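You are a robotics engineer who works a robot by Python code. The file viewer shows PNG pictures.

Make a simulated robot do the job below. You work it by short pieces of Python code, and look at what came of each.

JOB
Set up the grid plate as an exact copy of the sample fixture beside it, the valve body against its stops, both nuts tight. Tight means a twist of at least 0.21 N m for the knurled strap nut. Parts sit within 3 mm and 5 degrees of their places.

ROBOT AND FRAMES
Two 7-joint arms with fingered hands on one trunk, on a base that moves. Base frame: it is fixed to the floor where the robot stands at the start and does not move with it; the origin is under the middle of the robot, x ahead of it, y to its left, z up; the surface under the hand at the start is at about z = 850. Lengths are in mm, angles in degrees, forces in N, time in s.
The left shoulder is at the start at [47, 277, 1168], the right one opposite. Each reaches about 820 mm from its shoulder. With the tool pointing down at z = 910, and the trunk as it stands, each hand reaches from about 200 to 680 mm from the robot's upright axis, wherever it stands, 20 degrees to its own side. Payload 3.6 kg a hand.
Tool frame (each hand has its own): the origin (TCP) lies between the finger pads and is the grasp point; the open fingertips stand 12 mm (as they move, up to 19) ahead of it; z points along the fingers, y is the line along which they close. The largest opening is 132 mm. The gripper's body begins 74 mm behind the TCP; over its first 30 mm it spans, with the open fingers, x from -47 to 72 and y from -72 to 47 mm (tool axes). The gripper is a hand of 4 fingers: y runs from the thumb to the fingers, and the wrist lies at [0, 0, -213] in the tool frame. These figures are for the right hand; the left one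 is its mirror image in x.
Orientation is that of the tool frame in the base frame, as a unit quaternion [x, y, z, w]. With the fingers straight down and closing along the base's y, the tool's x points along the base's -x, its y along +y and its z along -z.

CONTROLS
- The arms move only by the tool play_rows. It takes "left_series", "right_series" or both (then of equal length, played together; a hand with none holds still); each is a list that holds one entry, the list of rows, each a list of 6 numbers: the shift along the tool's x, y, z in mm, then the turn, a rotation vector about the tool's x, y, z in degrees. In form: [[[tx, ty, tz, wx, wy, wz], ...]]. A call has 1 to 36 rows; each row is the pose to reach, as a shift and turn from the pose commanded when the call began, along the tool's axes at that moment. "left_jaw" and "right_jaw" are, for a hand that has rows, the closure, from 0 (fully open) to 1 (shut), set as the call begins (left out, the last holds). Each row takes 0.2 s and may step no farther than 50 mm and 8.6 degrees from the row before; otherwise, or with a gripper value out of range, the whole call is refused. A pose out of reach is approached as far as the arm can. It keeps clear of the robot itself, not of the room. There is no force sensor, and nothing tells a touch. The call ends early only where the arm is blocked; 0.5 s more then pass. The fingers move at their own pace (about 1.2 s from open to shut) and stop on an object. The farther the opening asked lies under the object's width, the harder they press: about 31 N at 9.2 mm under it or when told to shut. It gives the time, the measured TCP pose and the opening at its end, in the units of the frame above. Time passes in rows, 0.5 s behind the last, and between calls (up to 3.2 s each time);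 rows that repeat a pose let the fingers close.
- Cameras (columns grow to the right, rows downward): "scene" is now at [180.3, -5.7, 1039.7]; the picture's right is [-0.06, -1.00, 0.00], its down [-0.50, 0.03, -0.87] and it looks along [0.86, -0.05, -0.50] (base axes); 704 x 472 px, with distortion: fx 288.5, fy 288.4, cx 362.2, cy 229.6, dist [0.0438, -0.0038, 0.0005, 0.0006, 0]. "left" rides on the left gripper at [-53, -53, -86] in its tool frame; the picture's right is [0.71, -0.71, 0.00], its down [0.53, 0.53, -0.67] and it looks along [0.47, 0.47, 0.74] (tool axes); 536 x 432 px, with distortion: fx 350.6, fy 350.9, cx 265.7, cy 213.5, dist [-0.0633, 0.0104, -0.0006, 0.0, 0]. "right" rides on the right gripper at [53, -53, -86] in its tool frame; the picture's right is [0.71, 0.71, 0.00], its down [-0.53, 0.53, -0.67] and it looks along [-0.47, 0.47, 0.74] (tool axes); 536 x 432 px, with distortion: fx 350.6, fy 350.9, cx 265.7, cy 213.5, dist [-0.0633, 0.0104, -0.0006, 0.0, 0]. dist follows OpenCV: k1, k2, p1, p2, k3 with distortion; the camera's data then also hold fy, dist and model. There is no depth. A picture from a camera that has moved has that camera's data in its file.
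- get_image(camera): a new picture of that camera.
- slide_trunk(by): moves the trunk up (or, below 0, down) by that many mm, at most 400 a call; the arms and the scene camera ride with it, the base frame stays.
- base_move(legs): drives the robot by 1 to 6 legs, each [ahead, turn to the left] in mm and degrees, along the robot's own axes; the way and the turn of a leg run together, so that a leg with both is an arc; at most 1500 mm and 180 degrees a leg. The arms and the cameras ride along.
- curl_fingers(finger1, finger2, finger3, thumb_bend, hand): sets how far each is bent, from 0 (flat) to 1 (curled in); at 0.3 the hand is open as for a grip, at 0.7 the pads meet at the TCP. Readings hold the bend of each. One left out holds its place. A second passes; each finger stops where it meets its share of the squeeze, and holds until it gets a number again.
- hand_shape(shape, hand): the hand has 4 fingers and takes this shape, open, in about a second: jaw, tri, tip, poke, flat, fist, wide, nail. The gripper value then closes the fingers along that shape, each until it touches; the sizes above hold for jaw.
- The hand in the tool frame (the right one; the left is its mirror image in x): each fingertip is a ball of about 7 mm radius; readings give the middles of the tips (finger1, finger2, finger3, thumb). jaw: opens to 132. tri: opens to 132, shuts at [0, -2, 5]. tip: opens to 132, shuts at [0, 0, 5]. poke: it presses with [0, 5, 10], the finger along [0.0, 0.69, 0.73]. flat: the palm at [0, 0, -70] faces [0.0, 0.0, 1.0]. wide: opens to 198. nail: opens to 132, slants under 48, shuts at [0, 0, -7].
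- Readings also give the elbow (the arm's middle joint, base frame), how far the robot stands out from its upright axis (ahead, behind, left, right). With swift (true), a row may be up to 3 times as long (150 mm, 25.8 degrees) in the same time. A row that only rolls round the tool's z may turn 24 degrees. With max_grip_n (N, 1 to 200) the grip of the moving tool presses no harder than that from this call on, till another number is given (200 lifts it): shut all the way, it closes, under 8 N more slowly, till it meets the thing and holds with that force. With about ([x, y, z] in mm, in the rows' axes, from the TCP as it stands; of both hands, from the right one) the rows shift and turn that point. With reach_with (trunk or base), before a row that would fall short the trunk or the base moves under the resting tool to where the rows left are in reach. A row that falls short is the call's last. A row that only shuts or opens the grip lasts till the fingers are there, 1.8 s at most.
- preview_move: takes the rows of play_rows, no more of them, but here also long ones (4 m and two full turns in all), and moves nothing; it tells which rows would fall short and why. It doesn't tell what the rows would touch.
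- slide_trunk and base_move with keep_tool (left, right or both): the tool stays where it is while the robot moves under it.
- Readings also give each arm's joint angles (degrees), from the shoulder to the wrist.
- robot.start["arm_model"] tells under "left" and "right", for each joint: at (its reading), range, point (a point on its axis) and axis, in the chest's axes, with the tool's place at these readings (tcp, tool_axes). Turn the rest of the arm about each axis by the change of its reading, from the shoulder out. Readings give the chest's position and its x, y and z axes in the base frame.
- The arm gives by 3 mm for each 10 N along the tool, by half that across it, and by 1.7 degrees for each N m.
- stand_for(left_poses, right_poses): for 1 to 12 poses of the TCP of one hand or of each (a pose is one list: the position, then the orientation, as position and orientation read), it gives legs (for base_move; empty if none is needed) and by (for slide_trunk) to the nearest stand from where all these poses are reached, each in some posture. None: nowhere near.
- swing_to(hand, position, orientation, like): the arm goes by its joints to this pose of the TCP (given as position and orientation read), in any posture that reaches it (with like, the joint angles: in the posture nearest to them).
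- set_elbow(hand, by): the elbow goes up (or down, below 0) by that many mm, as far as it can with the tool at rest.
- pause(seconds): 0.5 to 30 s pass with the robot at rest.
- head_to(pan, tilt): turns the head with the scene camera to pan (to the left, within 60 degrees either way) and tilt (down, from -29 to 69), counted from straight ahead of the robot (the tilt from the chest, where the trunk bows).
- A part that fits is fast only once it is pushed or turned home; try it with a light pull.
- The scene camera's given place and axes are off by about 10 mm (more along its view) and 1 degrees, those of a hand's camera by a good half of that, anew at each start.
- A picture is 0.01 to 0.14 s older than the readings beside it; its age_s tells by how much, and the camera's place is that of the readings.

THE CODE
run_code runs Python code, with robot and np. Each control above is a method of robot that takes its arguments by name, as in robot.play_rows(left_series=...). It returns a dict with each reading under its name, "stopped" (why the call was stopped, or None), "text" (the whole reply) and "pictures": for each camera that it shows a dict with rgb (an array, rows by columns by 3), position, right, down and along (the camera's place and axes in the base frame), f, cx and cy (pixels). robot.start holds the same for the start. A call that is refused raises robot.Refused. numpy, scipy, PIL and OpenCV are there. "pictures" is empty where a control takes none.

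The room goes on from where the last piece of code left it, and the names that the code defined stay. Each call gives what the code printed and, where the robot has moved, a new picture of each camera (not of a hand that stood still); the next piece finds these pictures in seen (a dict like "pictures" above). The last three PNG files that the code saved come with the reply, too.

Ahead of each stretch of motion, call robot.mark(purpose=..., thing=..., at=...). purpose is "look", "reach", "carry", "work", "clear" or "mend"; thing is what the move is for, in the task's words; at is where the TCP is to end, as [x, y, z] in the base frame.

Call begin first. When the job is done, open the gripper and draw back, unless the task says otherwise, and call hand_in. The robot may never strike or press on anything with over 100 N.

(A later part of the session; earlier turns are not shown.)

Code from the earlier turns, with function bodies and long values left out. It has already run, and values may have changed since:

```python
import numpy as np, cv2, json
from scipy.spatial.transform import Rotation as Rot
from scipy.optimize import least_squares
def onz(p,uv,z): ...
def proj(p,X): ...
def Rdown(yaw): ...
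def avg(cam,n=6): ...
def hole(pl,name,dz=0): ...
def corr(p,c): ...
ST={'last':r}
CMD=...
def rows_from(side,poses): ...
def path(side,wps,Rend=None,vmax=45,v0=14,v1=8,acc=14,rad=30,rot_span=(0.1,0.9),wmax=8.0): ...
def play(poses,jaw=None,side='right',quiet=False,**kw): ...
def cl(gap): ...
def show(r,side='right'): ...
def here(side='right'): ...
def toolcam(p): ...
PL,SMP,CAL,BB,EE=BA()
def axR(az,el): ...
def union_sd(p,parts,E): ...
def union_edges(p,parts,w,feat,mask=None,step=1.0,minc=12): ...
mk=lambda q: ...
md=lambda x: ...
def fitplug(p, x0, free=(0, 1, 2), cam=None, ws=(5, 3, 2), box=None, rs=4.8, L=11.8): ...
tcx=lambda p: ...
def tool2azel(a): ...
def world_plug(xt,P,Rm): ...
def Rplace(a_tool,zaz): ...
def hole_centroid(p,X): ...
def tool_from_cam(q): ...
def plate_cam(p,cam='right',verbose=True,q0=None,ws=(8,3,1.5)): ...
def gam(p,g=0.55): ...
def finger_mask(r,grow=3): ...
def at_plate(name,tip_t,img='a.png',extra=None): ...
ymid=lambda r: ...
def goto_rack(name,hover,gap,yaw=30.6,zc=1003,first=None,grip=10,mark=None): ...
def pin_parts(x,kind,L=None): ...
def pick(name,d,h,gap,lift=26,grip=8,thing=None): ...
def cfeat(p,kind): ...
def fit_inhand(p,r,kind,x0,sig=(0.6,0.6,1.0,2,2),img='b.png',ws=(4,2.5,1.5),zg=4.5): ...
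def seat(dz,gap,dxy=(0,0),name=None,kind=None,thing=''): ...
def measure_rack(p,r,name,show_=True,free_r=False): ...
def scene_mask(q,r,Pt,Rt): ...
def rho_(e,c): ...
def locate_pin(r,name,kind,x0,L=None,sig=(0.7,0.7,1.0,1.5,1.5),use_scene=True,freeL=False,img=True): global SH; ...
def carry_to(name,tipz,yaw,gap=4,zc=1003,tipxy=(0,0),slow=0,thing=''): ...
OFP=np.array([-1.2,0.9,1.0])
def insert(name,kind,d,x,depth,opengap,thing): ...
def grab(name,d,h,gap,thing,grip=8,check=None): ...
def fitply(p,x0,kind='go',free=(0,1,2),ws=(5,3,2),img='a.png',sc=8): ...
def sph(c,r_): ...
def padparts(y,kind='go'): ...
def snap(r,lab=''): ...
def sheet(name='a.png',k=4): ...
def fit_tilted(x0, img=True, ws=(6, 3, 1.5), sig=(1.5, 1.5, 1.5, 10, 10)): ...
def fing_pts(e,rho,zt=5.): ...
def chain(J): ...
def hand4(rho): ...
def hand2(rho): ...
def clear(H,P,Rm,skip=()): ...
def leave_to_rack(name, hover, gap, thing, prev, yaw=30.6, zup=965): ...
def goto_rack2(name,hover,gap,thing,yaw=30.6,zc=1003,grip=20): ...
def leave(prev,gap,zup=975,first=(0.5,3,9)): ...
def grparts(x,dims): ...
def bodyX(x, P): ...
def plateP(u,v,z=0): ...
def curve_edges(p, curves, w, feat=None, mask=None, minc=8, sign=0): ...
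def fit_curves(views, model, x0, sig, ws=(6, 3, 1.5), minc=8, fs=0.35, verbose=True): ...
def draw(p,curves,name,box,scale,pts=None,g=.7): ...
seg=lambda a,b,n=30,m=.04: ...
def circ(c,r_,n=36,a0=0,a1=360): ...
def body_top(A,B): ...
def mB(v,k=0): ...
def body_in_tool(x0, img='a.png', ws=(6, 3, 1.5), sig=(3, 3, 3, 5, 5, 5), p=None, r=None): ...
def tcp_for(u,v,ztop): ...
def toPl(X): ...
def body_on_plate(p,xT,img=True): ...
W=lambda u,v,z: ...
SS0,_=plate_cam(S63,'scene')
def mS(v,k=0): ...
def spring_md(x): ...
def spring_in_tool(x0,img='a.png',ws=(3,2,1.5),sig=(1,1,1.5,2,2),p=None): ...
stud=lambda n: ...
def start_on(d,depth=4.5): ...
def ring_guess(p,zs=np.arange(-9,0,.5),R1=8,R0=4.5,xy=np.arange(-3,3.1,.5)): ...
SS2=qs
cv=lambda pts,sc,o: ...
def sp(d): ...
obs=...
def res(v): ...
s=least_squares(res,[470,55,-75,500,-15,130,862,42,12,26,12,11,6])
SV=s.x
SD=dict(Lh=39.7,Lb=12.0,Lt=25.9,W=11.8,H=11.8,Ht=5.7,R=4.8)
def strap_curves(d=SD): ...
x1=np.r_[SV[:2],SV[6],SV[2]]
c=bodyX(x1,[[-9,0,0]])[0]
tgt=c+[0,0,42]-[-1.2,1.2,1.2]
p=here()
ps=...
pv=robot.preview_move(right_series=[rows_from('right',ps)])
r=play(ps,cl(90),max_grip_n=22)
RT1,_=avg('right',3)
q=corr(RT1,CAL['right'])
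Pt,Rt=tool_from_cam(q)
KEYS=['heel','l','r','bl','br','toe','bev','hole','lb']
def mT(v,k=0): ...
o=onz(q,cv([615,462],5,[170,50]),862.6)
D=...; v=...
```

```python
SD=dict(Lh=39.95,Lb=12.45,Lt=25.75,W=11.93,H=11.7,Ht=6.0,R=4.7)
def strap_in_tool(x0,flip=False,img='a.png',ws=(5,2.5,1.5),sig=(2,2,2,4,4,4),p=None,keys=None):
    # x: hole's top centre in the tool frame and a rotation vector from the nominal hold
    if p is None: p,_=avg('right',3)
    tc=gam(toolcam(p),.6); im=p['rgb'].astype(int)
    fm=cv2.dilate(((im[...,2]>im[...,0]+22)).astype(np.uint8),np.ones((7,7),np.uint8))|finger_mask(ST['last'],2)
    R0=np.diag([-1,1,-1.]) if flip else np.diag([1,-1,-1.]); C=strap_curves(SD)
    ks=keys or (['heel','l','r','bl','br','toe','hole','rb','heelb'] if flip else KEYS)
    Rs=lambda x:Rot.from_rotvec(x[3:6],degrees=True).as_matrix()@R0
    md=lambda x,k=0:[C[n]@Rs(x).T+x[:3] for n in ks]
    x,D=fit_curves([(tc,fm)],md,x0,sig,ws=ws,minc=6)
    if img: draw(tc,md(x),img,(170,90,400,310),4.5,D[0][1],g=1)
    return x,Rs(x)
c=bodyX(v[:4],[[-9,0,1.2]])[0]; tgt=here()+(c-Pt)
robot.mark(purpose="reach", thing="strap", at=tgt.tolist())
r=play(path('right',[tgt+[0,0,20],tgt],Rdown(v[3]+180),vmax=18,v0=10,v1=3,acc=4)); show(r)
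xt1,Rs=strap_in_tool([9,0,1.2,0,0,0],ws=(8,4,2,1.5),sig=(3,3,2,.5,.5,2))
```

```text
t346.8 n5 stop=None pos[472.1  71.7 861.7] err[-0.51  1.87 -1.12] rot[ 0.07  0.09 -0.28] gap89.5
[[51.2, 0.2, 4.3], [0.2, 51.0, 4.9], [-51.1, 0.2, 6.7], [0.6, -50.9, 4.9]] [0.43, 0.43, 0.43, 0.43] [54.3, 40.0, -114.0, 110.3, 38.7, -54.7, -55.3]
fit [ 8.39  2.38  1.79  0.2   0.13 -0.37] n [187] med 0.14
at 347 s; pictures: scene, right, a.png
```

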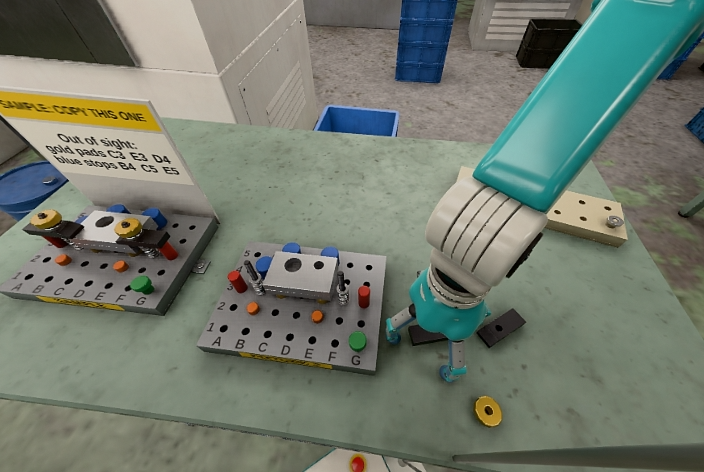

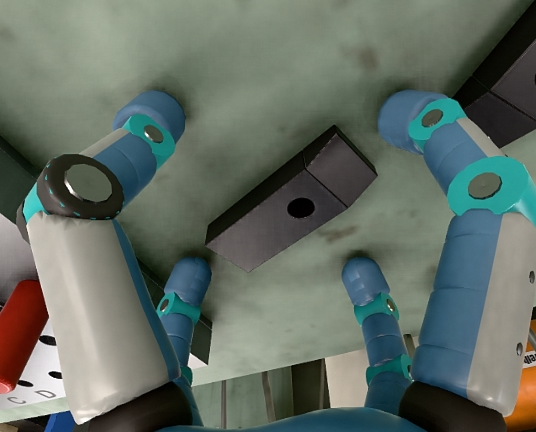

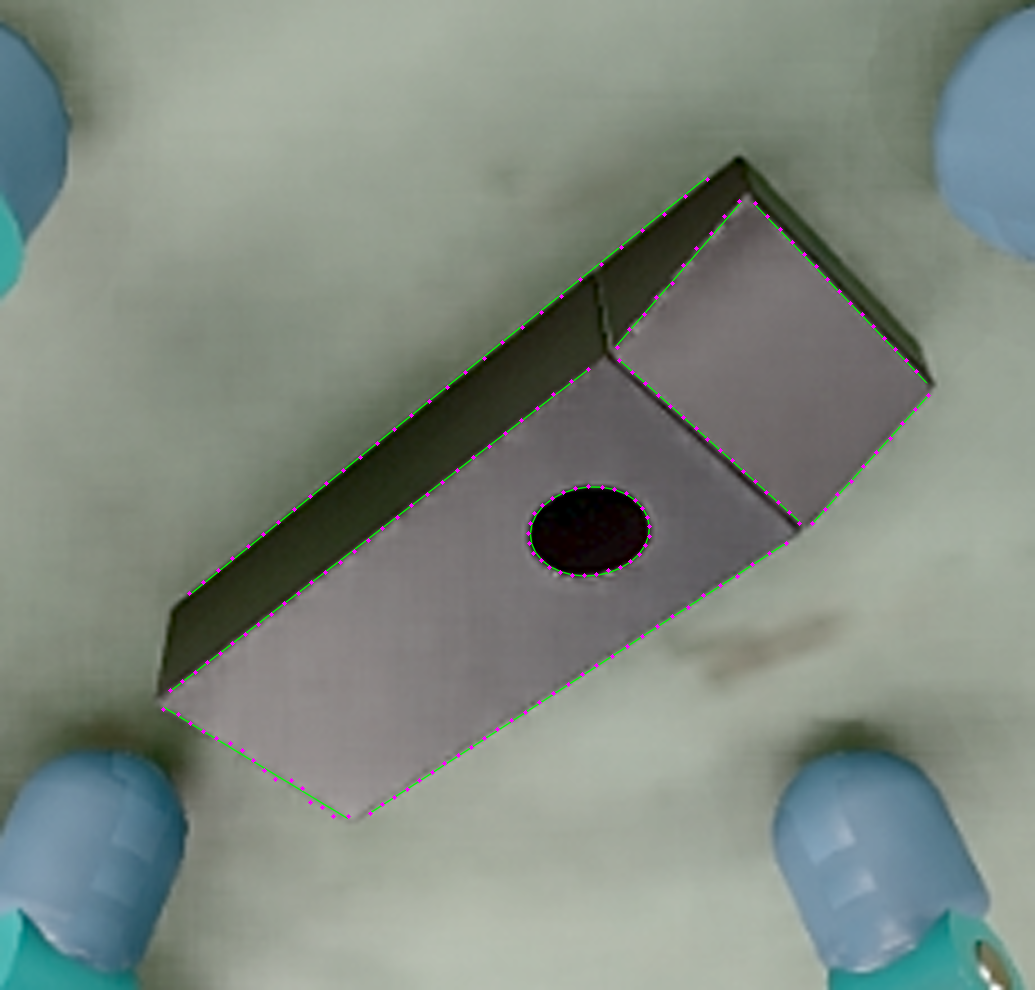

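```python
Rm=CMD['right'][1]; p=here()+Rm@[-0.5,2.1,1.1]
r=play([(p,Rm)],quiet=True)
r=robot.curl_fingers(finger2=0.685,thumb_bend=0.685,hand='right'); show(r); t=np.array(r['right_fingertips'])
if t[1,1]-t[3,1]>34: r=robot.pause(seconds=0.5); show(r)
ST['last']=r
robot.mark(purpose="carry", thing="strap", at=(p+[0,0,15]).tolist())
r=play([(p+[0,0,z],Rm) for z in (2.5,8,15)]); show(r)
xt1,Rs=strap_in_tool([9,0,0,0,0,0],ws=(8,4,2,1.5))
```

```text
[[52.1, -0.3, 4.9], [-0.2, 42.0, 8.1], [-52.6, -0.1, 5.3], [0.3, -34.1, 13.0]] [0.43, 0.48, 0.43, 0.63] [54.3, 40.1, -113.7, 111.5, 36.9, -56.7, -53.7]
[[52.1, -0.3, 4.9], [-0.2, 42.0, 8.1], [-52.6, -0.1, 5.3], [0.3, -34.1, 13.0]] [0.43, 0.48, 0.43, 0.63] [54.3, 40.1, -113.7, 111.5, 36.7, -56.7, -53.7]
t350.0 n3 stop=None pos[468.4  68.4 877.7] err[-2.06 -1.23  0.98] rot[ 0.09 -0.07 -0.28] gap41.5
[[52.1, -0.3, 4.9], [-0.2, 42.0, 8.1], [-52.6, -0.1, 5.3], [0.3, -21.9, 12.3]] [0.43, 0.48, 0.43, 0.68] [55.3, 41.2, -113.7, 113.7, 38.7, -56.6, -54.3]
fit [12.36 -2.88 -3.54  1.11 -5.48 -1.77] n [30] med 0.34
at 350 s; pictures: scene, right, a.png
```

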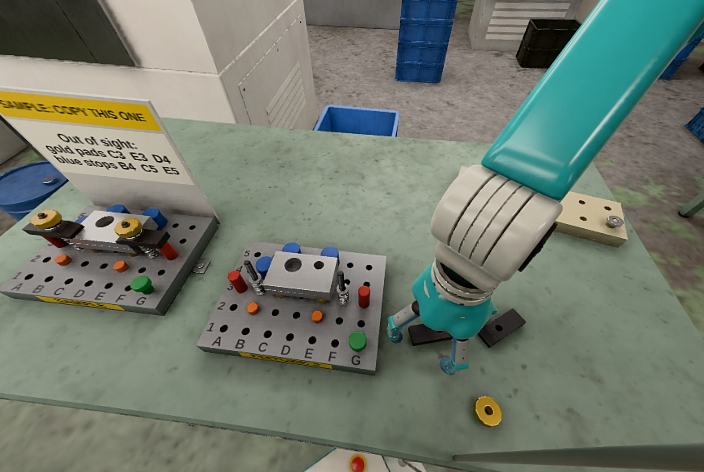

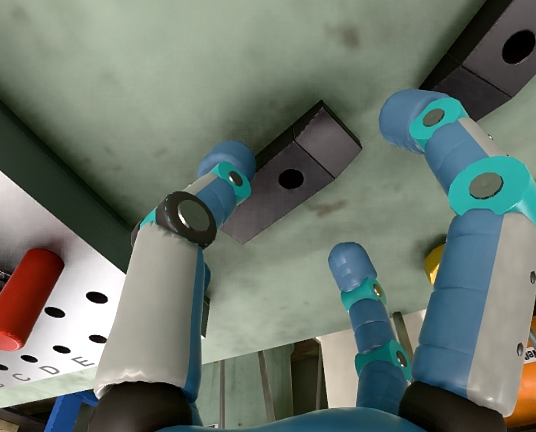

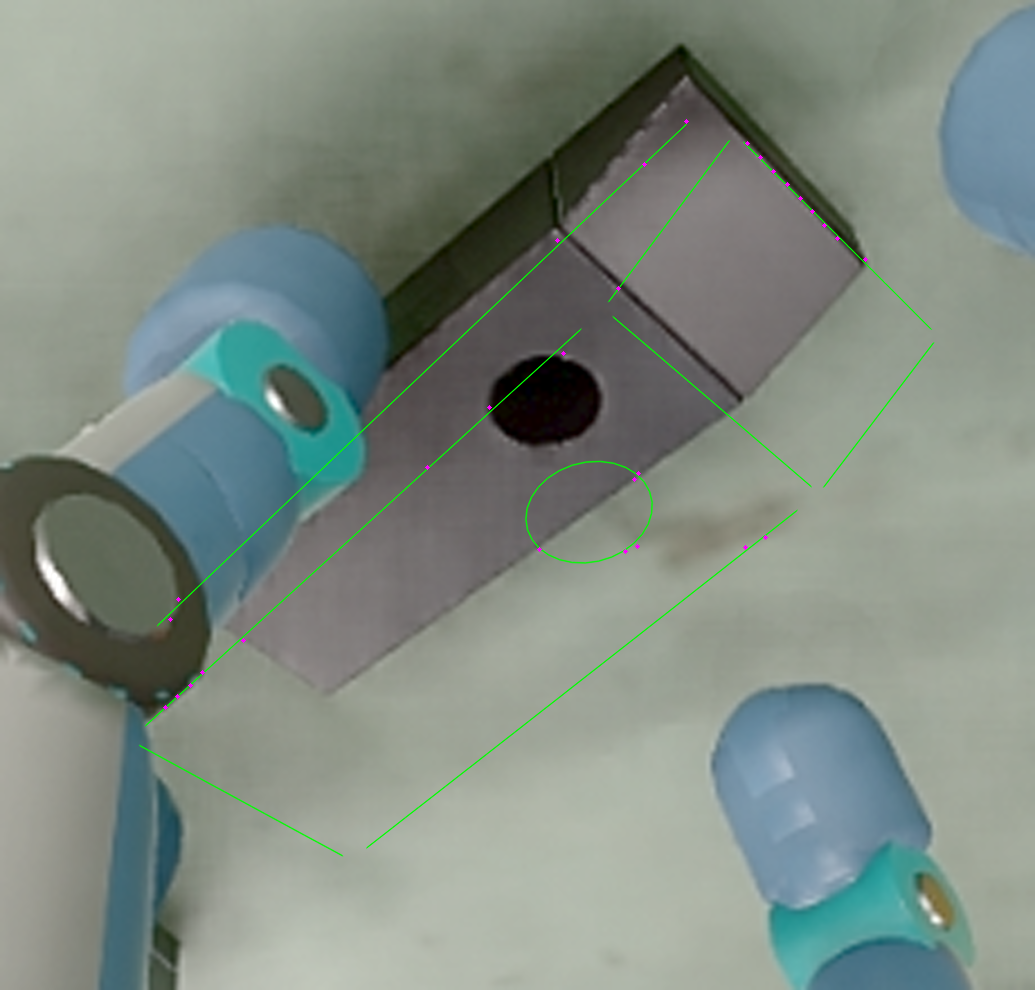

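```python
robot.mark(purpose="mend", thing="strap", at=(here()-[0,0,14.6]).tolist())
r=robot.curl_fingers(finger2=0.605,thumb_bend=0.605,hand='right'); show(r); t=np.array(r['right_fingertips'])
if abs(t[1,2]-5)>1.5 or abs(t[3,2]-5)>1.5: r=robot.pause(seconds=0.5); show(r)
ST['last']=r
xt1,Rs=strap_in_tool([9,0,15.8,0,0,0],ws=(8,4,2,1.5),sig=(3,3,2,.5,.5,2))
```

```text
[[52.1, -0.3, 4.9], [0.4, 23.7, 4.7], [-52.6, -0.1, 5.3], [0.0, -22.3, 4.0]] [0.43, 0.6, 0.43, 0.6] [55.4, 41.1, -113.7, 113.6, 38.8, -56.5, -54.4]
fit [ 8.14 -1.09 15.88 -0.1   0.04 -0.24] n [150] med 0.1
at 351 s; pictures: scene, a.png
```

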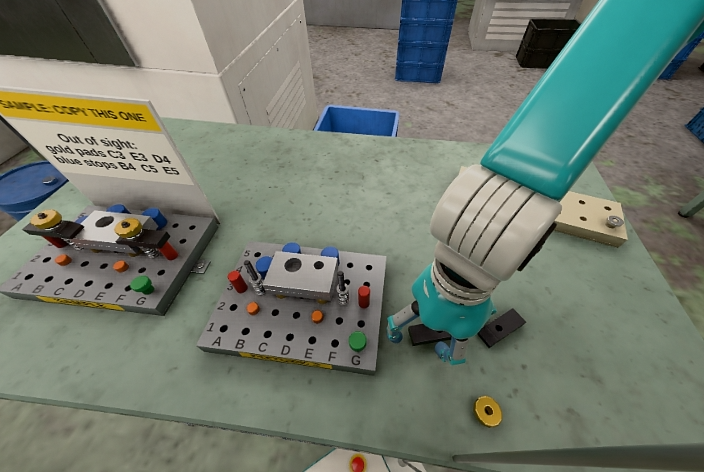

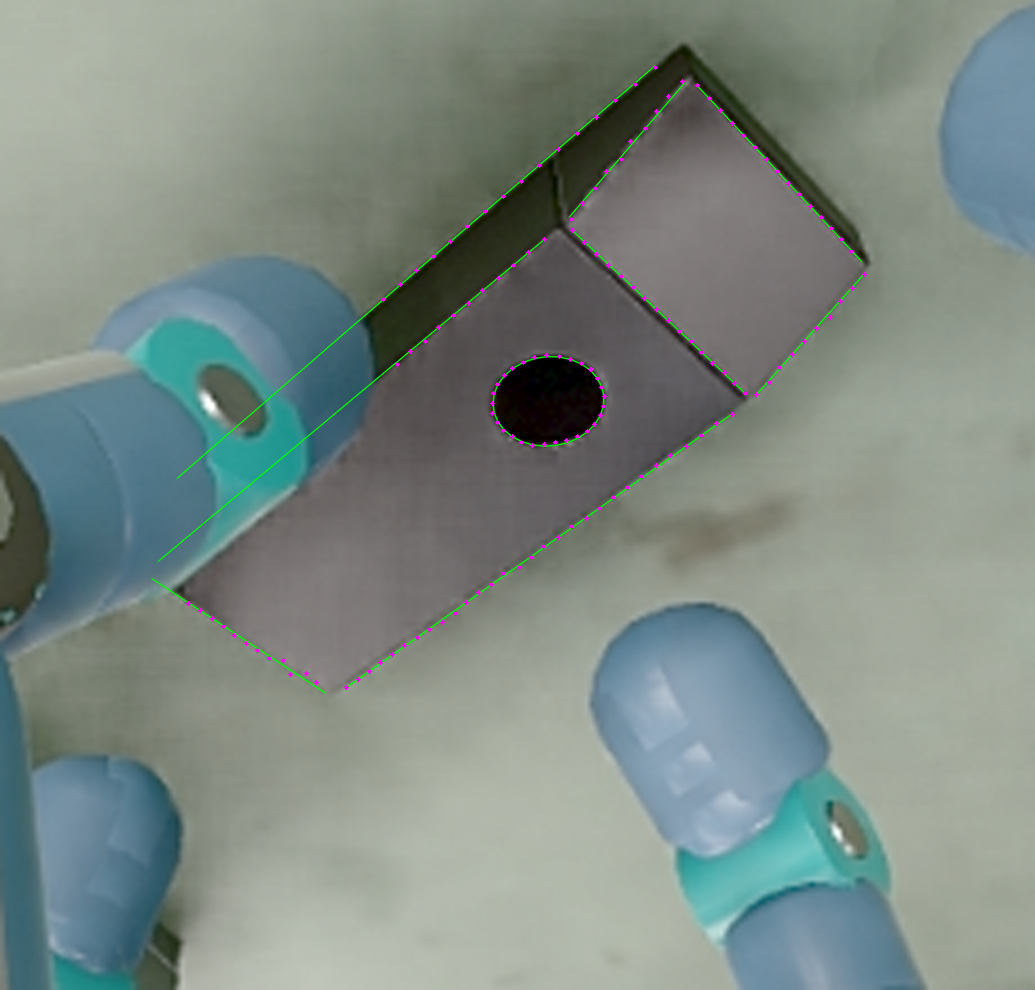

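```python
Rm=CMD['right'][1]; p=here()+Rm@[-0.8,-1.3,14.3]
r=play([(p+[0,0,z],Rm) for z in (9,3.5,0)]); show(r)
r=robot.curl_fingers(finger2=0.685,thumb_bend=0.685,hand='right'); show(r); t=np.array(r['right_fingertips'])
if t[1,1]-t[3,1]>34: r=robot.pause(seconds=0.5); show(r); t=np.array(r['right_fingertips'])
ST['last']=r
xt1,Rs=strap_in_tool([9,0,1,0,0,0],ws=(8,4,2,1.5))
if t[1,1]-t[3,1]<34.5:
    robot.mark(purpose="carry", thing="strap", at=(p+[0,0,15]).tolist())
    r=play([(p+[0,0,z],Rm) for z in (2.5,8,15)]); show(r)
    xt1,Rs=strap_in_tool(xt1,ws=(6,3,1.5))
```

```text
t351.8 n3 stop=None pos[469.5  71.9 863.5] err[-1.94  1.1   1.08] rot[ 0.16  0.03 -0.19] gap41.4
[[52.1, -0.3, 4.9], [0.4, 23.7, 4.7], [-52.6, -0.1, 5.3], [0.0, -22.3, 4.0]] [0.43, 0.6, 0.43, 0.6] [54.2, 40.0, -114.0, 110.6, 38.4, -55.1, -55.1]
[[52.1, -0.3, 4.9], [-0.2, 23.1, 10.3], [-52.6, -0.1, 5.3], [0.4, -8.5, 3.1]] [0.43, 0.58, 0.43, 0.67] [54.7, 40.3, -113.8, 111.1, 39.0, -55.1, -55.4]
fit [12.13 -1.15 -4.53 -1.27  4.38 -4.28] n [72] med 0.32
t354.2 n3 stop=None pos[470.2  70.5 878.9] err[-1.24 -0.3   1.48] rot[ 0.07  0.09 -0.28] gap38.0
[[52.1, -0.3, 4.9], [0.0, 21.9, 10.9], [-52.6, -0.1, 5.3], [-0.3, -12.0, 8.6]] [0.43, 0.58, 0.43, 0.69] [55.6, 41.3, -113.7, 113.8, 39.0, -56.5, -54.6]
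fit [ 9.85  4.74  3.07  4.5   2.84 -2.81] n [86] med 0.22
at 354 s; pictures: scene, right, a.png
```

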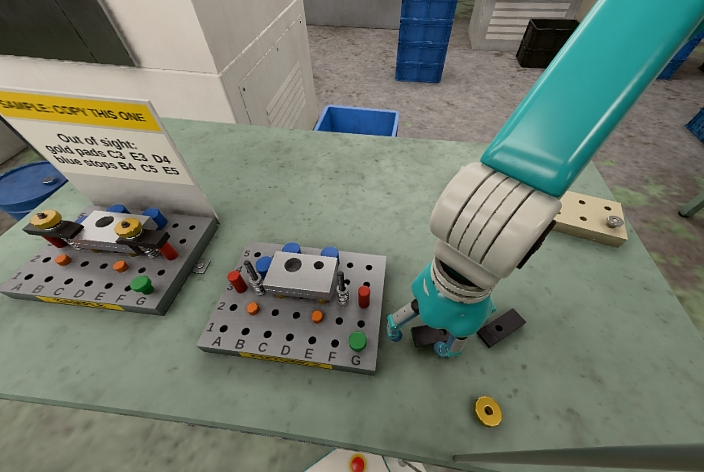

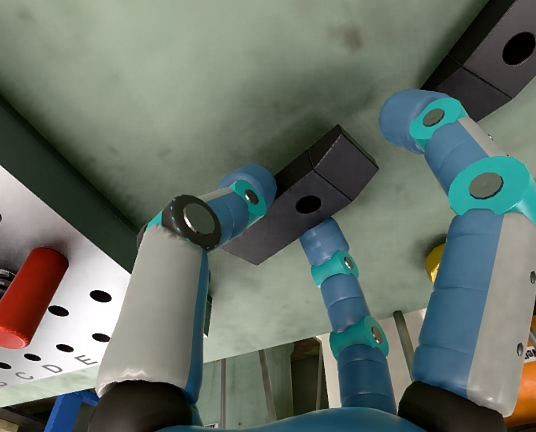

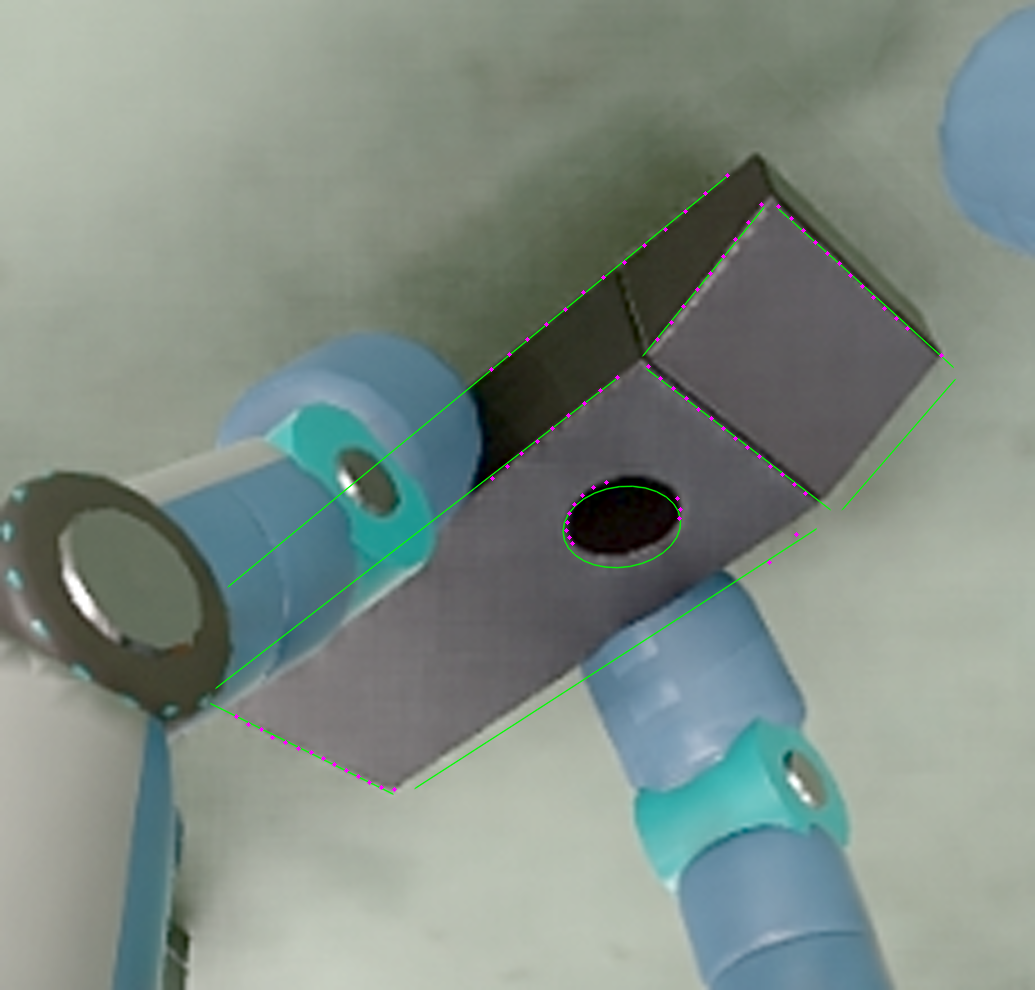

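```python
xt1,Rs=strap_in_tool([10,4.7,3.5,13,2,-2],ws=(5,3,1.5),sig=(3,3,3,8,5,5))
r=ST['last']; t=np.array(r['right_fingertips'])
print('tips in strap frame',(t[[1,3]]-xt1[:3])@Rs)
```

```text
fit [ 8.75  6.74  6.94  7.7  -0.8  -0.65] n [116] med 0.16
tips in strap frame [[ -8.88 -15.46  -2.02]
 [ -8.8   18.44  -4.28]]
at 354 s; pictures: a.png
```

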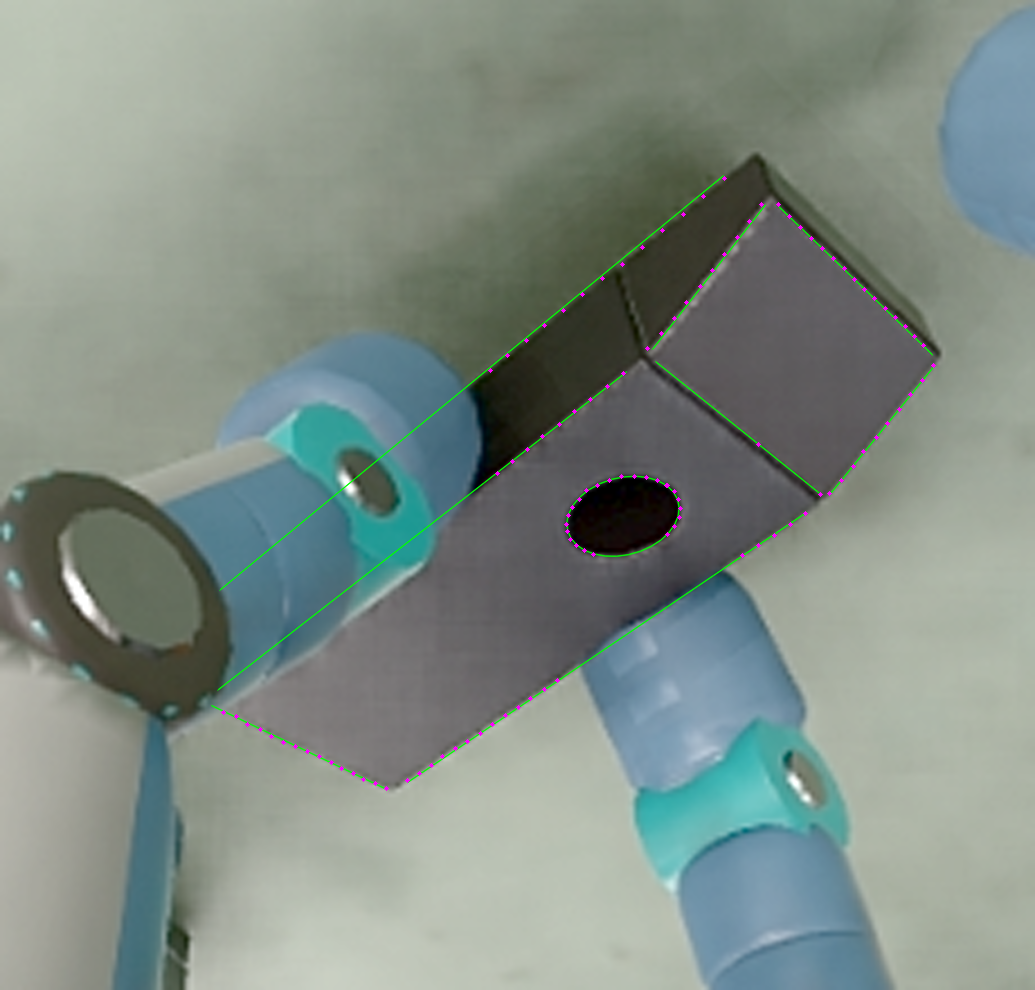

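```python
Rm=CMD['right'][1]; p=here()
robot.mark(purpose="mend", thing="strap", at=(p-[0,0,8.5]).tolist())
r=play([(p+[0,0,-z],Rm) for z in (4,7,8.8)]); show(r)
r=robot.curl_fingers(finger2=0.56,thumb_bend=0.58,hand='right'); show(r); ST['last']=r
xt1,Rs=strap_in_tool([8.7,6,7.5,0,0,0],ws=(9,4,2,1.5),sig=(3,3,3,1,1,4))
```

```text
t355.1 n3 stop=None pos[469.9  72.3 870.3] err[-1.54  1.5   1.68] rot[ 0.07  0.09 -0.28] gap38.1
[[52.1, -0.3, 4.9], [-0.1, 20.7, 11.3], [-52.6, -0.1, 5.3], [-0.1, -13.5, 8.3]] [0.43, 0.59, 0.43, 0.7] [54.7, 40.5, -113.8, 112.0, 38.6, -55.8, -54.8]
[[52.1, -0.3, 4.9], [0.1, 32.7, 7.1], [-52.6, -0.1, 5.3], [0.1, -29.2, 5.1]] [0.43, 0.54, 0.43, 0.57] [54.7, 40.4, -113.8, 111.9, 38.7, -55.7, -54.9]
fit [ 9.23  4.57  8.56  0.07  0.33 -0.88] n [185] med 0.13
at 356 s; pictures: scene, right, a.png
```

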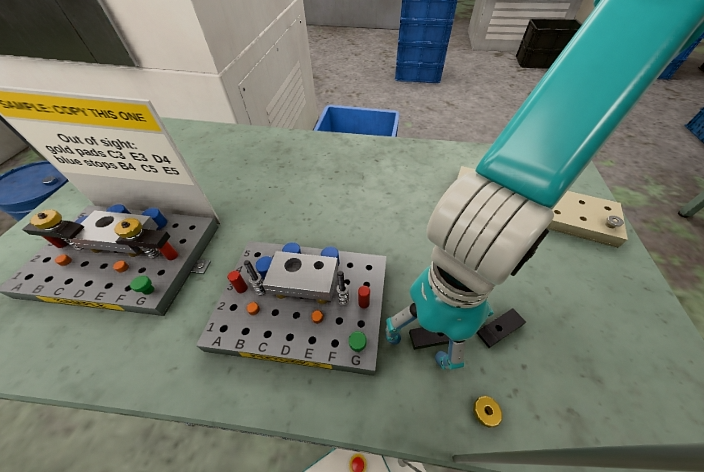

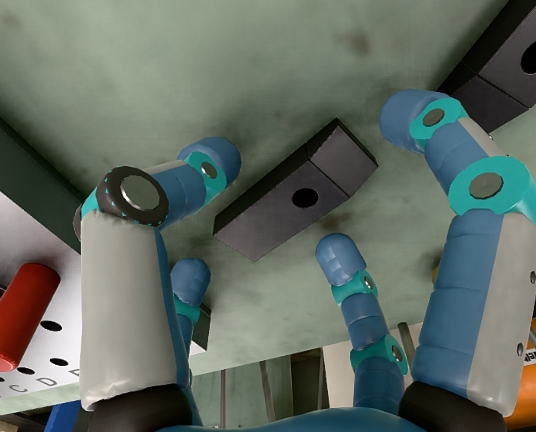

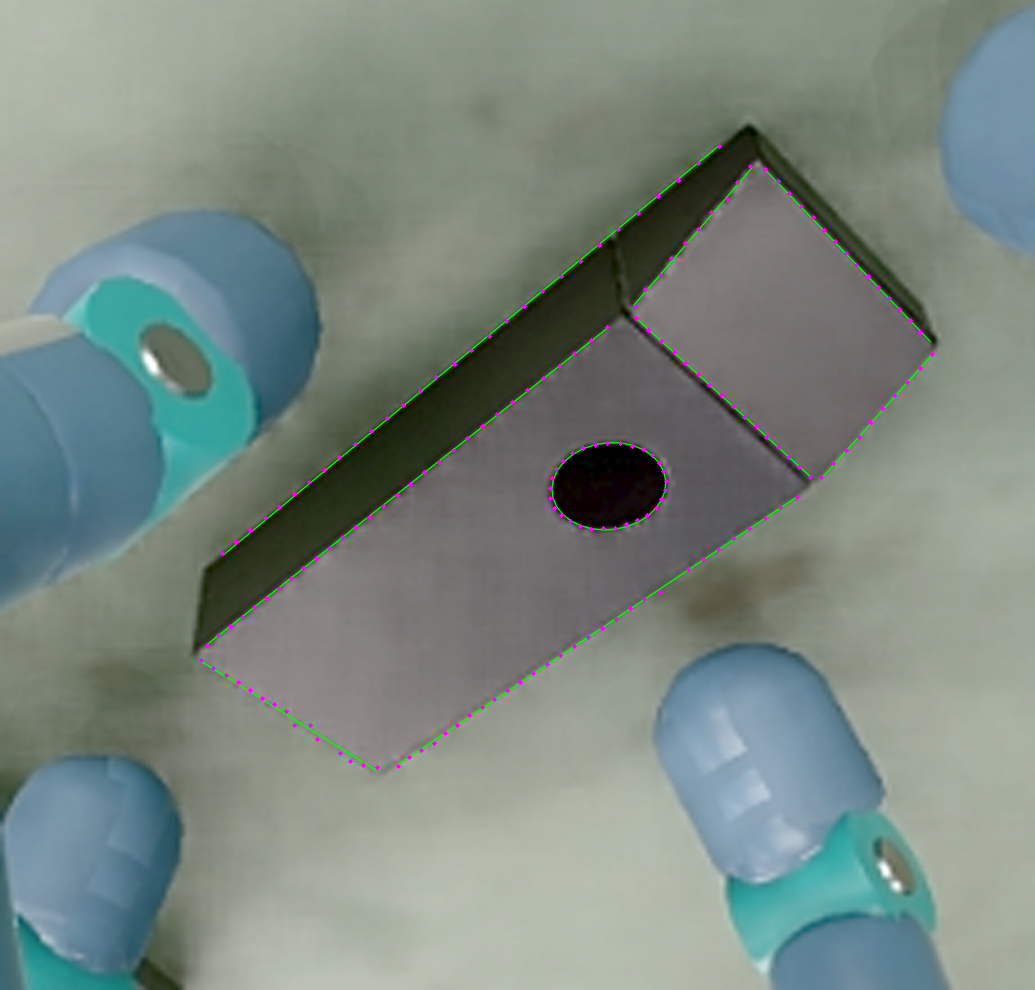

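```python
def strap_in_tool(x0,toe,img='a.png',ws=(5,2.5,1.5),sig=(2,2,2,4,4,4),p=None):
    # x: hole's top centre in the tool frame and a rotation vector from the nominal hold; toe: azimuth of the toe in the tool frame
    if p is None: p,_=avg('right',3)
    tc=gam(toolcam(p),.6); im=p['rgb'].astype(int)
    fm=cv2.dilate(((im[...,2]>im[...,0]+22)).astype(np.uint8),np.ones((7,7),np.uint8))|finger_mask(ST['last'],2)
    R0=Rot.from_euler('z',toe,degrees=True).as_matrix()@np.diag([1,-1,-1.]); C=strap_curves(SD)
    ks=['heel','l','r','bl','br','toe','hole']+(['lb'] if (R0.T@[53,-53,0])[1]>0 else ['rb'])
    Rs=lambda x:Rot.from_rotvec(x[3:6],degrees=True).as_matrix()@R0
    md=lambda x,k=0:[C[n]@Rs(x).T+x[:3] for n in ks]
    x,D=fit_curves([(tc,fm)],md,x0,sig,ws=ws,minc=6)
    if img: draw(tc,md(x),img,(150,120,410,290),4.5,D[0][1],g=1)
    return x,Rs(x)
Rm=CMD['right'][1]; p0=here(); c=p0+Rm@[0.2,4.57,0]; Rn=Rdown(154.55)
r=play(path('right',[p0+[0,0,5],c+[0,0,9]],Rn,vmax=4,v0=3,v1=2,acc=2,rad=3,rot_span=(.1,1)))
tgt=c+[0,0,-7.3]; robot.mark(purpose="mend", thing="strap", at=tgt.tolist())
r=play([(tgt+[0,0,z],Rn) for z in (16,14,11,7,3,0)],cl(49),max_grip_n=24); show(r)
xt1,Rs=strap_in_tool([6.36,6.36,1.3,0,0,0],45,ws=(8,4,2,1.5),sig=(3,3,2,.5,.5,2))
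```

```text
t358.2 n7 stop=None pos[467.6  70.6 879.1] err[0.43 1.45 1.48] rot[-0.09  0.14  0.16] gap43.8
t360.1 n6 stop=None pos[465.5  69.4 863.5] err[-1.67  0.25  2.18] rot[-0.31  0.19  0.02] gap49.2
[[31.2, 0.0, 5.2], [-0.3, 30.5, 5.0], [-30.5, 0.3, 4.5], [0.2, -31.4, 4.7]] [0.55, 0.55, 0.55, 0.55] [64.8, 33.0, -127.6, 110.5, 37.4, -47.2, -86.9]
fit [ 6.7   7.11  1.58  0.02 -0.06  0.54] n [113] med 0.22
at 360 s; pictures: scene, right, a.png
```

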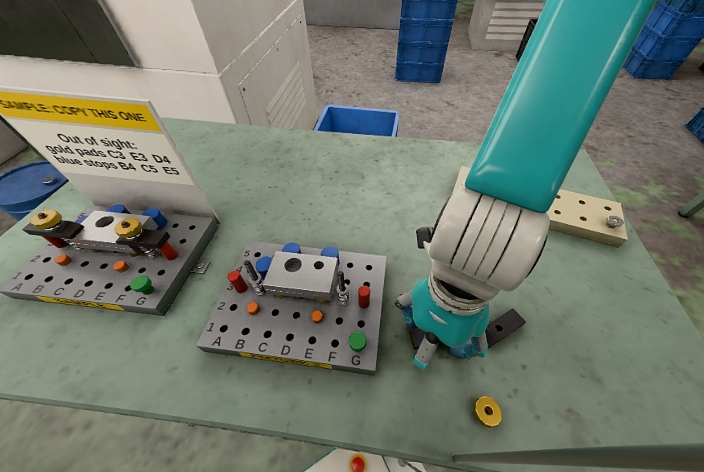

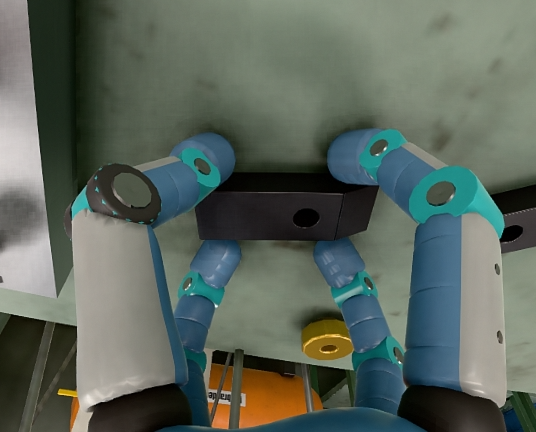

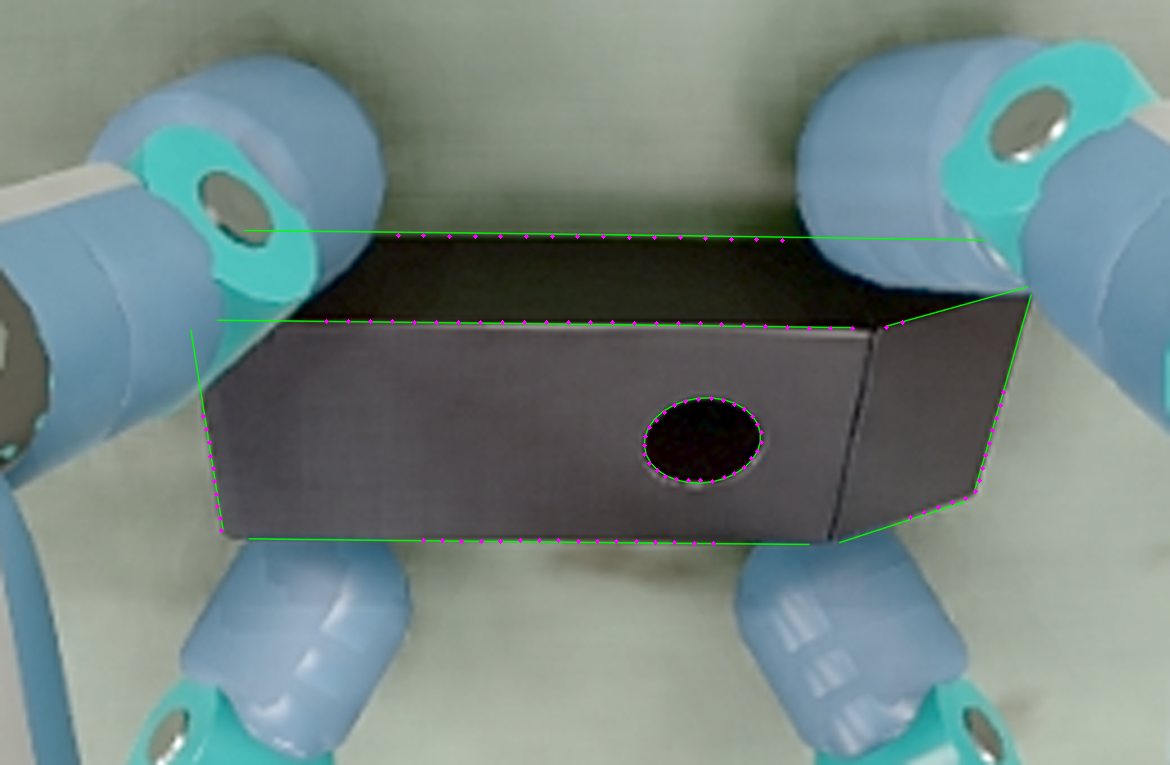

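```python
Rm=CMD['right'][1]; p=here()+[0,0,-0.6]
r=play([(p,Rm)]*3,cl(23),max_grip_n=24); show(r); t=np.array(r['right_fingertips'])
xt1,Rs=strap_in_tool([6.6,6.8,0.5,0,0,0],45,ws=(6,3,1.5),img=None)
print('tips in strap frame',(t-xt1[:3])@Rs)
if np.abs(((t-xt1[:3])@Rs)[:,1]).max()<19.5:
    robot.mark(purpose="carry", thing="strap", at=(p+[0,0,15]).tolist())
    r=play([(p+[0,0,z],Rm) for z in (2.5,8,15)]); show(r); t=np.array(r['right_fingertips'])
    xt1,Rs=strap_in_tool(xt1,45,ws=(6,3,1.5)); print('tips in strap frame',(t-xt1[:3])@Rs)
```

```text
t361.3 n3 stop=None pos[465.9  70.6 862.5] err[-1.27  1.45  1.78] rot[-0.31  0.19  0.02] gap37.3
[[23.0, 0.7, 4.1], [0.7, 22.0, 3.7], [-21.7, -0.5, 3.7], [-0.2, -21.8, 3.3]] [0.61, 0.61, 0.61, 0.59] [64.7, 32.8, -127.7, 110.1, 37.6, -47.0, -87.0]
fit [ 6.32  8.76  1.24  0.92 -1.19  0.94] n [59] med 0.19
tips in strap frame [[  5.87  17.6   -2.65]
 [  5.66 -13.24  -2.36]
 [-26.07 -13.69  -3.19]
 [-26.44  16.57  -2.69]]
t362.3 n3 stop=None pos[465.4  70.7 877. ] err[-1.77  1.55  1.28] rot[-0.2   0.16  0.02] gap37.3
[[23.0, 0.7, 4.1], [0.7, 22.0, 3.7], [-21.7, -0.5, 3.7], [-0.2, -21.8, 3.3]] [0.61, 0.61, 0.61, 0.59] [66.5, 34.2, -127.5, 113.3, 38.0, -48.0, -86.5]
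fit [ 5.93  9.36  1.97  1.29 -2.17  2.01] n [57] med 0.15
tips in strap frame [[  5.39  18.41  -1.69]
 [  5.75 -12.43  -1.63]
 [-25.95 -13.46  -2.99]
 [-26.89  16.79  -2.28]]
at 362 s; pictures: scene, right, a.png
```

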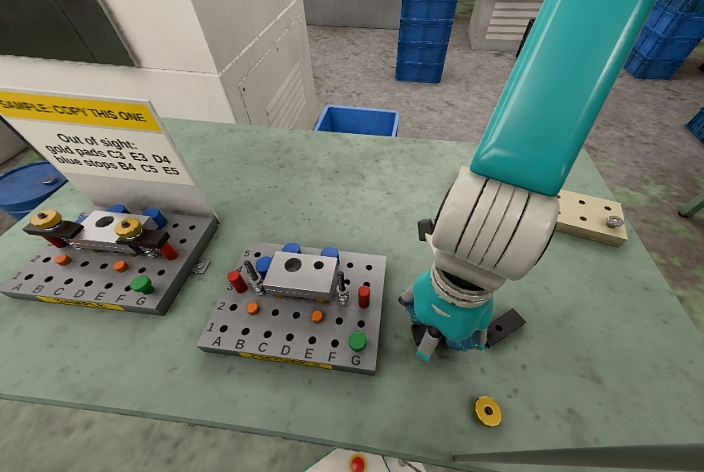

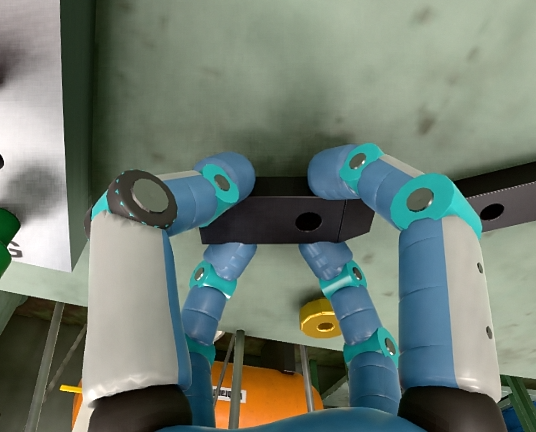

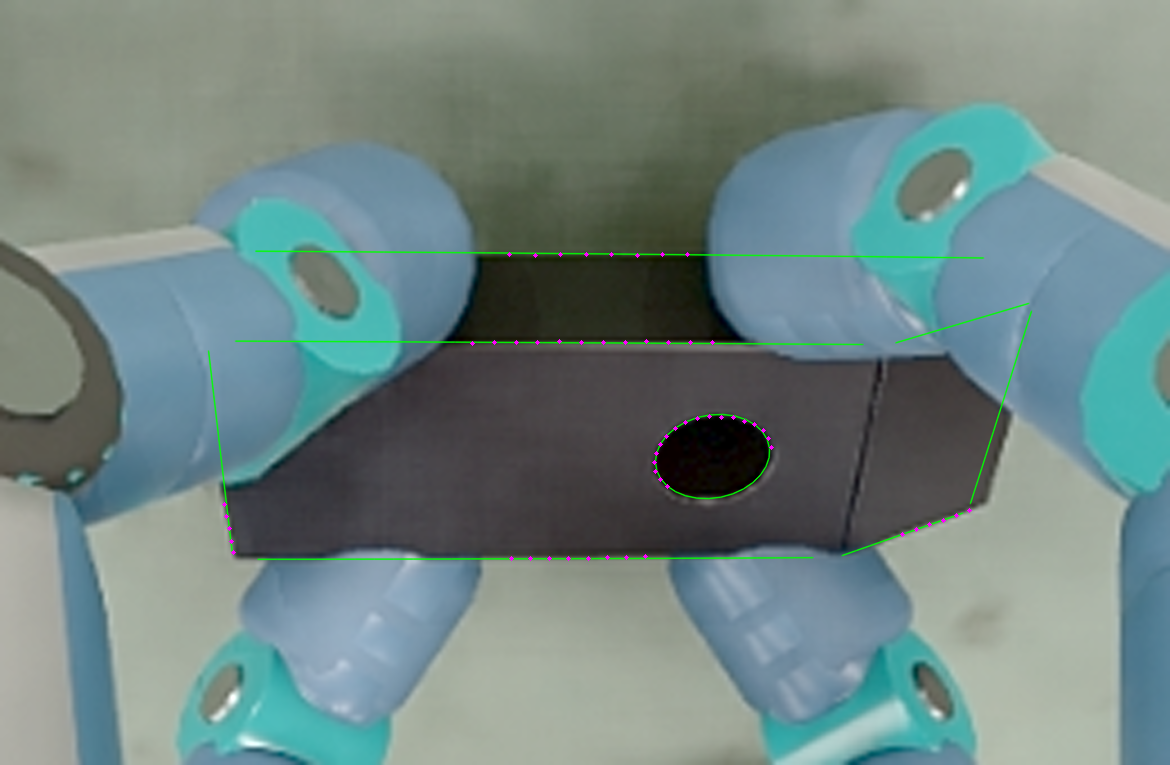

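```python
def strap_in_tool(x0,toe,img='a.png',ws=(5,2.5,1.5),sig=(2,2,2,4,4,4),p=None):
    if p is None: p,_=avg('right',3)
    tc=gam(toolcam(p),.6); im=p['rgb'].astype(int)
    fm=cv2.dilate(((im[...,2]>im[...,0]+22)&(im[...,1]>im[...,0]+8)).astype(np.uint8),np.ones((5,5),np.uint8))
    R0=Rot.from_euler('z',toe,degrees=True).as_matrix()@np.diag([1,-1,-1.]); C=strap_curves(SD)
    ks=['heel','l','r','bl','br','toe','hole']+(['lb'] if (R0.T@[53,-53,0])[1]>0 else ['rb'])
    Rs=lambda x:Rot.from_rotvec(x[3:6],degrees=True).as_matrix()@R0
    md=lambda x,k=0:[C[n]@Rs(x).T+x[:3] for n in ks]
    x,D=fit_curves([(tc,fm)],md,x0,sig,ws=ws,minc=6)
    if img: draw(tc,md(x),img,(150,120,410,290),4.5,D[0][1],g=1)
    return x,Rs(x)
xt1,Rs=strap_in_tool([7.6,7.3,-0.8,0,0,0],45,ws=(4,2,1.5),sig=(1,1,1,1.5,1.5,1.5)); t=np.array(ST['last']['right_fingertips']); print((t-xt1[:3])@Rs)
```

```text
fit [ 6.94  7.98  0.25  0.76  0.02 -0.51] n [77] med 0.23
[[  6.39  16.41  -3.95]
 [  5.4  -14.41  -3.26]
 [-26.34 -14.05  -3.56]
 [-25.93  16.21  -3.45]]
at 362 s; pictures: a.png
```

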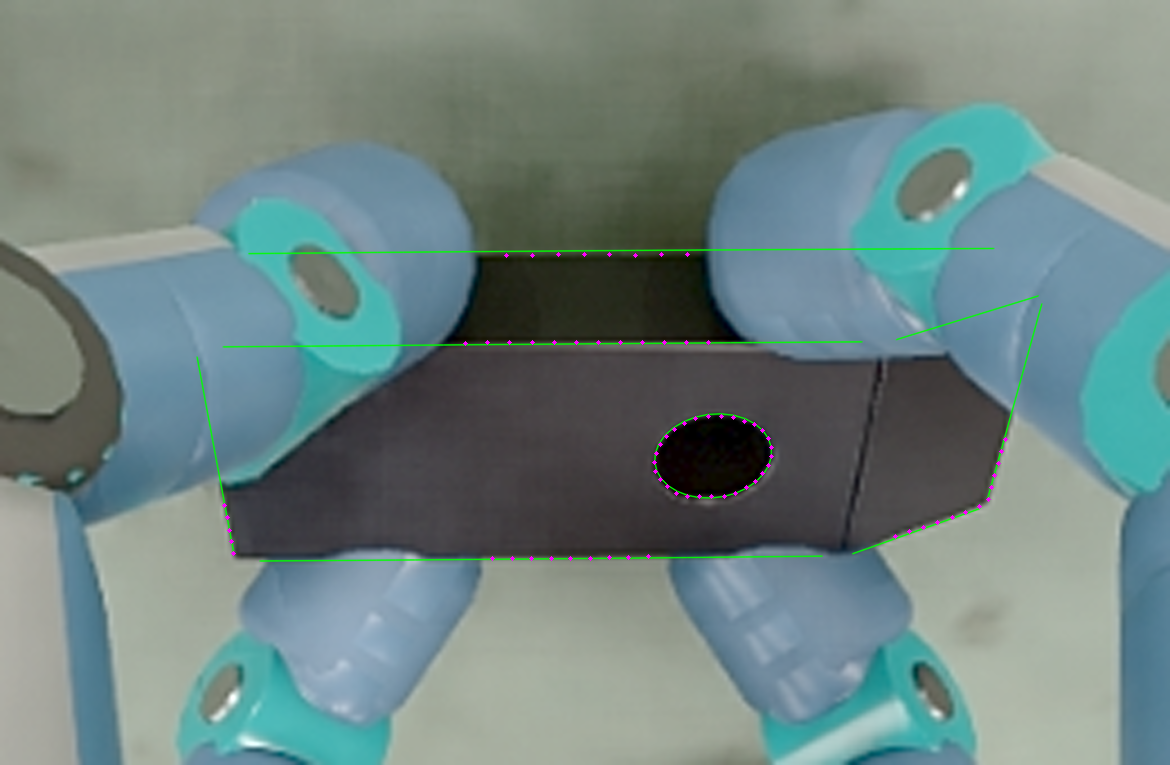

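```python
xt1=np.array([7.2,7.7,-0.15,0.3,0,0.]); hb=xt1[:3]+[0,0,11.7]
Rf=Rdown(135+PL[3]); tgt=hole(PL,'B3',74+5.5)-Rf@hb-[-0.5,1.8,1.0]; p=here()
ps=path('right',[[p[0],p[1],985],np.r_[tgt[0],tgt[1]-40,990],np.r_[tgt[:2],990],tgt],Rf,rad=[45,20,14],rot_span=(.2,.8),v0=6,v1=4,acc=7,vmax=36)
print([list(clear(hand4(22),P+OFP,R_).items())[0] for P,R_ in ps])
robot.mark(purpose="carry", thing="strap", at=tgt.tolist())
r=play(ps); show(r)
def strap_on_plate(x0,toe,name,sig=(.6,.6,.8,1,1,1),scene=True):
    p,_=avg('right',3); x,Rs=strap_in_tool(x0,toe,p=p,ws=(2.5,1.5),sig=sig,img=None)
    q,m=plate_cam(p); Pt,Rt=tool_from_cam(q); Rw=Rt@Rs; top=Pt+Rt@x[:3]; bot=top-Rw[:,2]*11.7
    d=bot-hole(PL,name,74); az=np.degrees(np.arctan2(Rw[1,0],Rw[0,0]))-PL[3]
    print(m,'hole bottom-stud top',d,'hole top-axis',(top-hole(PL,name))[:2],'az',az,'tilt',np.degrees(Rw[:2,2]),'tool-cmd',Pt-here())
    C=[top+c@Rw.T for c in strap_curves(SD).values()]
    draw(q,C+stud(name),'a.png',(170,80,400,290),4.5,g=.6)
    if scene:
        s_,_=avg('scene',4); qs,ms=plate_cam(s_,'scene'); u=proj(qs,top).astype(int)
        draw(qs,C+stud(name),'b.png',(u[0]-45,u[1]-25,u[0]+45,u[1]+35),11,g=.6)
    return x,d,az
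xt2,d,az=strap_on_plate(xt1,45,'B3')
```

```text
[('plate', -2.4), ('plate', 13.3), ('plate', 35.3), ('plate', 63.6), ('G3', 76.8), ('F3', 57.7), ('F3', 33.3), ('F3', 26.3), ('F3', 27.7), ('F3', 44.2), ('B3', 32.7), ('B3', 30.7), ('B3', 24.8), ('B3', 13.7), ('B3', 8.9)]
t365.7 n15 stop=None pos[488.  331.3 965.4] err[-1.2   1.99  0.19] rot[-0.21  0.09  0.26] gap37.3
[[23.0, 0.7, 4.1], [0.7, 22.0, 3.7], [-21.7, -0.5, 3.7], [-0.2, -21.8, 3.3]] [0.61, 0.61, 0.61, 0.59] [81.1, 12.0, -107.6, 76.0, 87.7, -54.7, -106.0]
fit [ 7.    7.93  0.21  0.94  0.16 -0.37] n [77] med 0.27
3 holes med 0.07 cam corr [-1.04 -1.72 -1.99 -0.07  0.04  0.03] bias 0.15
['A4', 'F1', 'G2'] hole bottom-stud top [-0.39  0.45  4.09] hole top-axis [-0.47  0.39] az -89.3332994936701 tilt [-0.4  -0.32] tool-cmd [-0.72  2.22 -0.09]
15 holes med 0.05 cam corr [ 0.01 -0.24 -0.33 -0.06  0.03 -0.05] bias -0.06
at 366 s; pictures: scene, right, a.png, b.png
```

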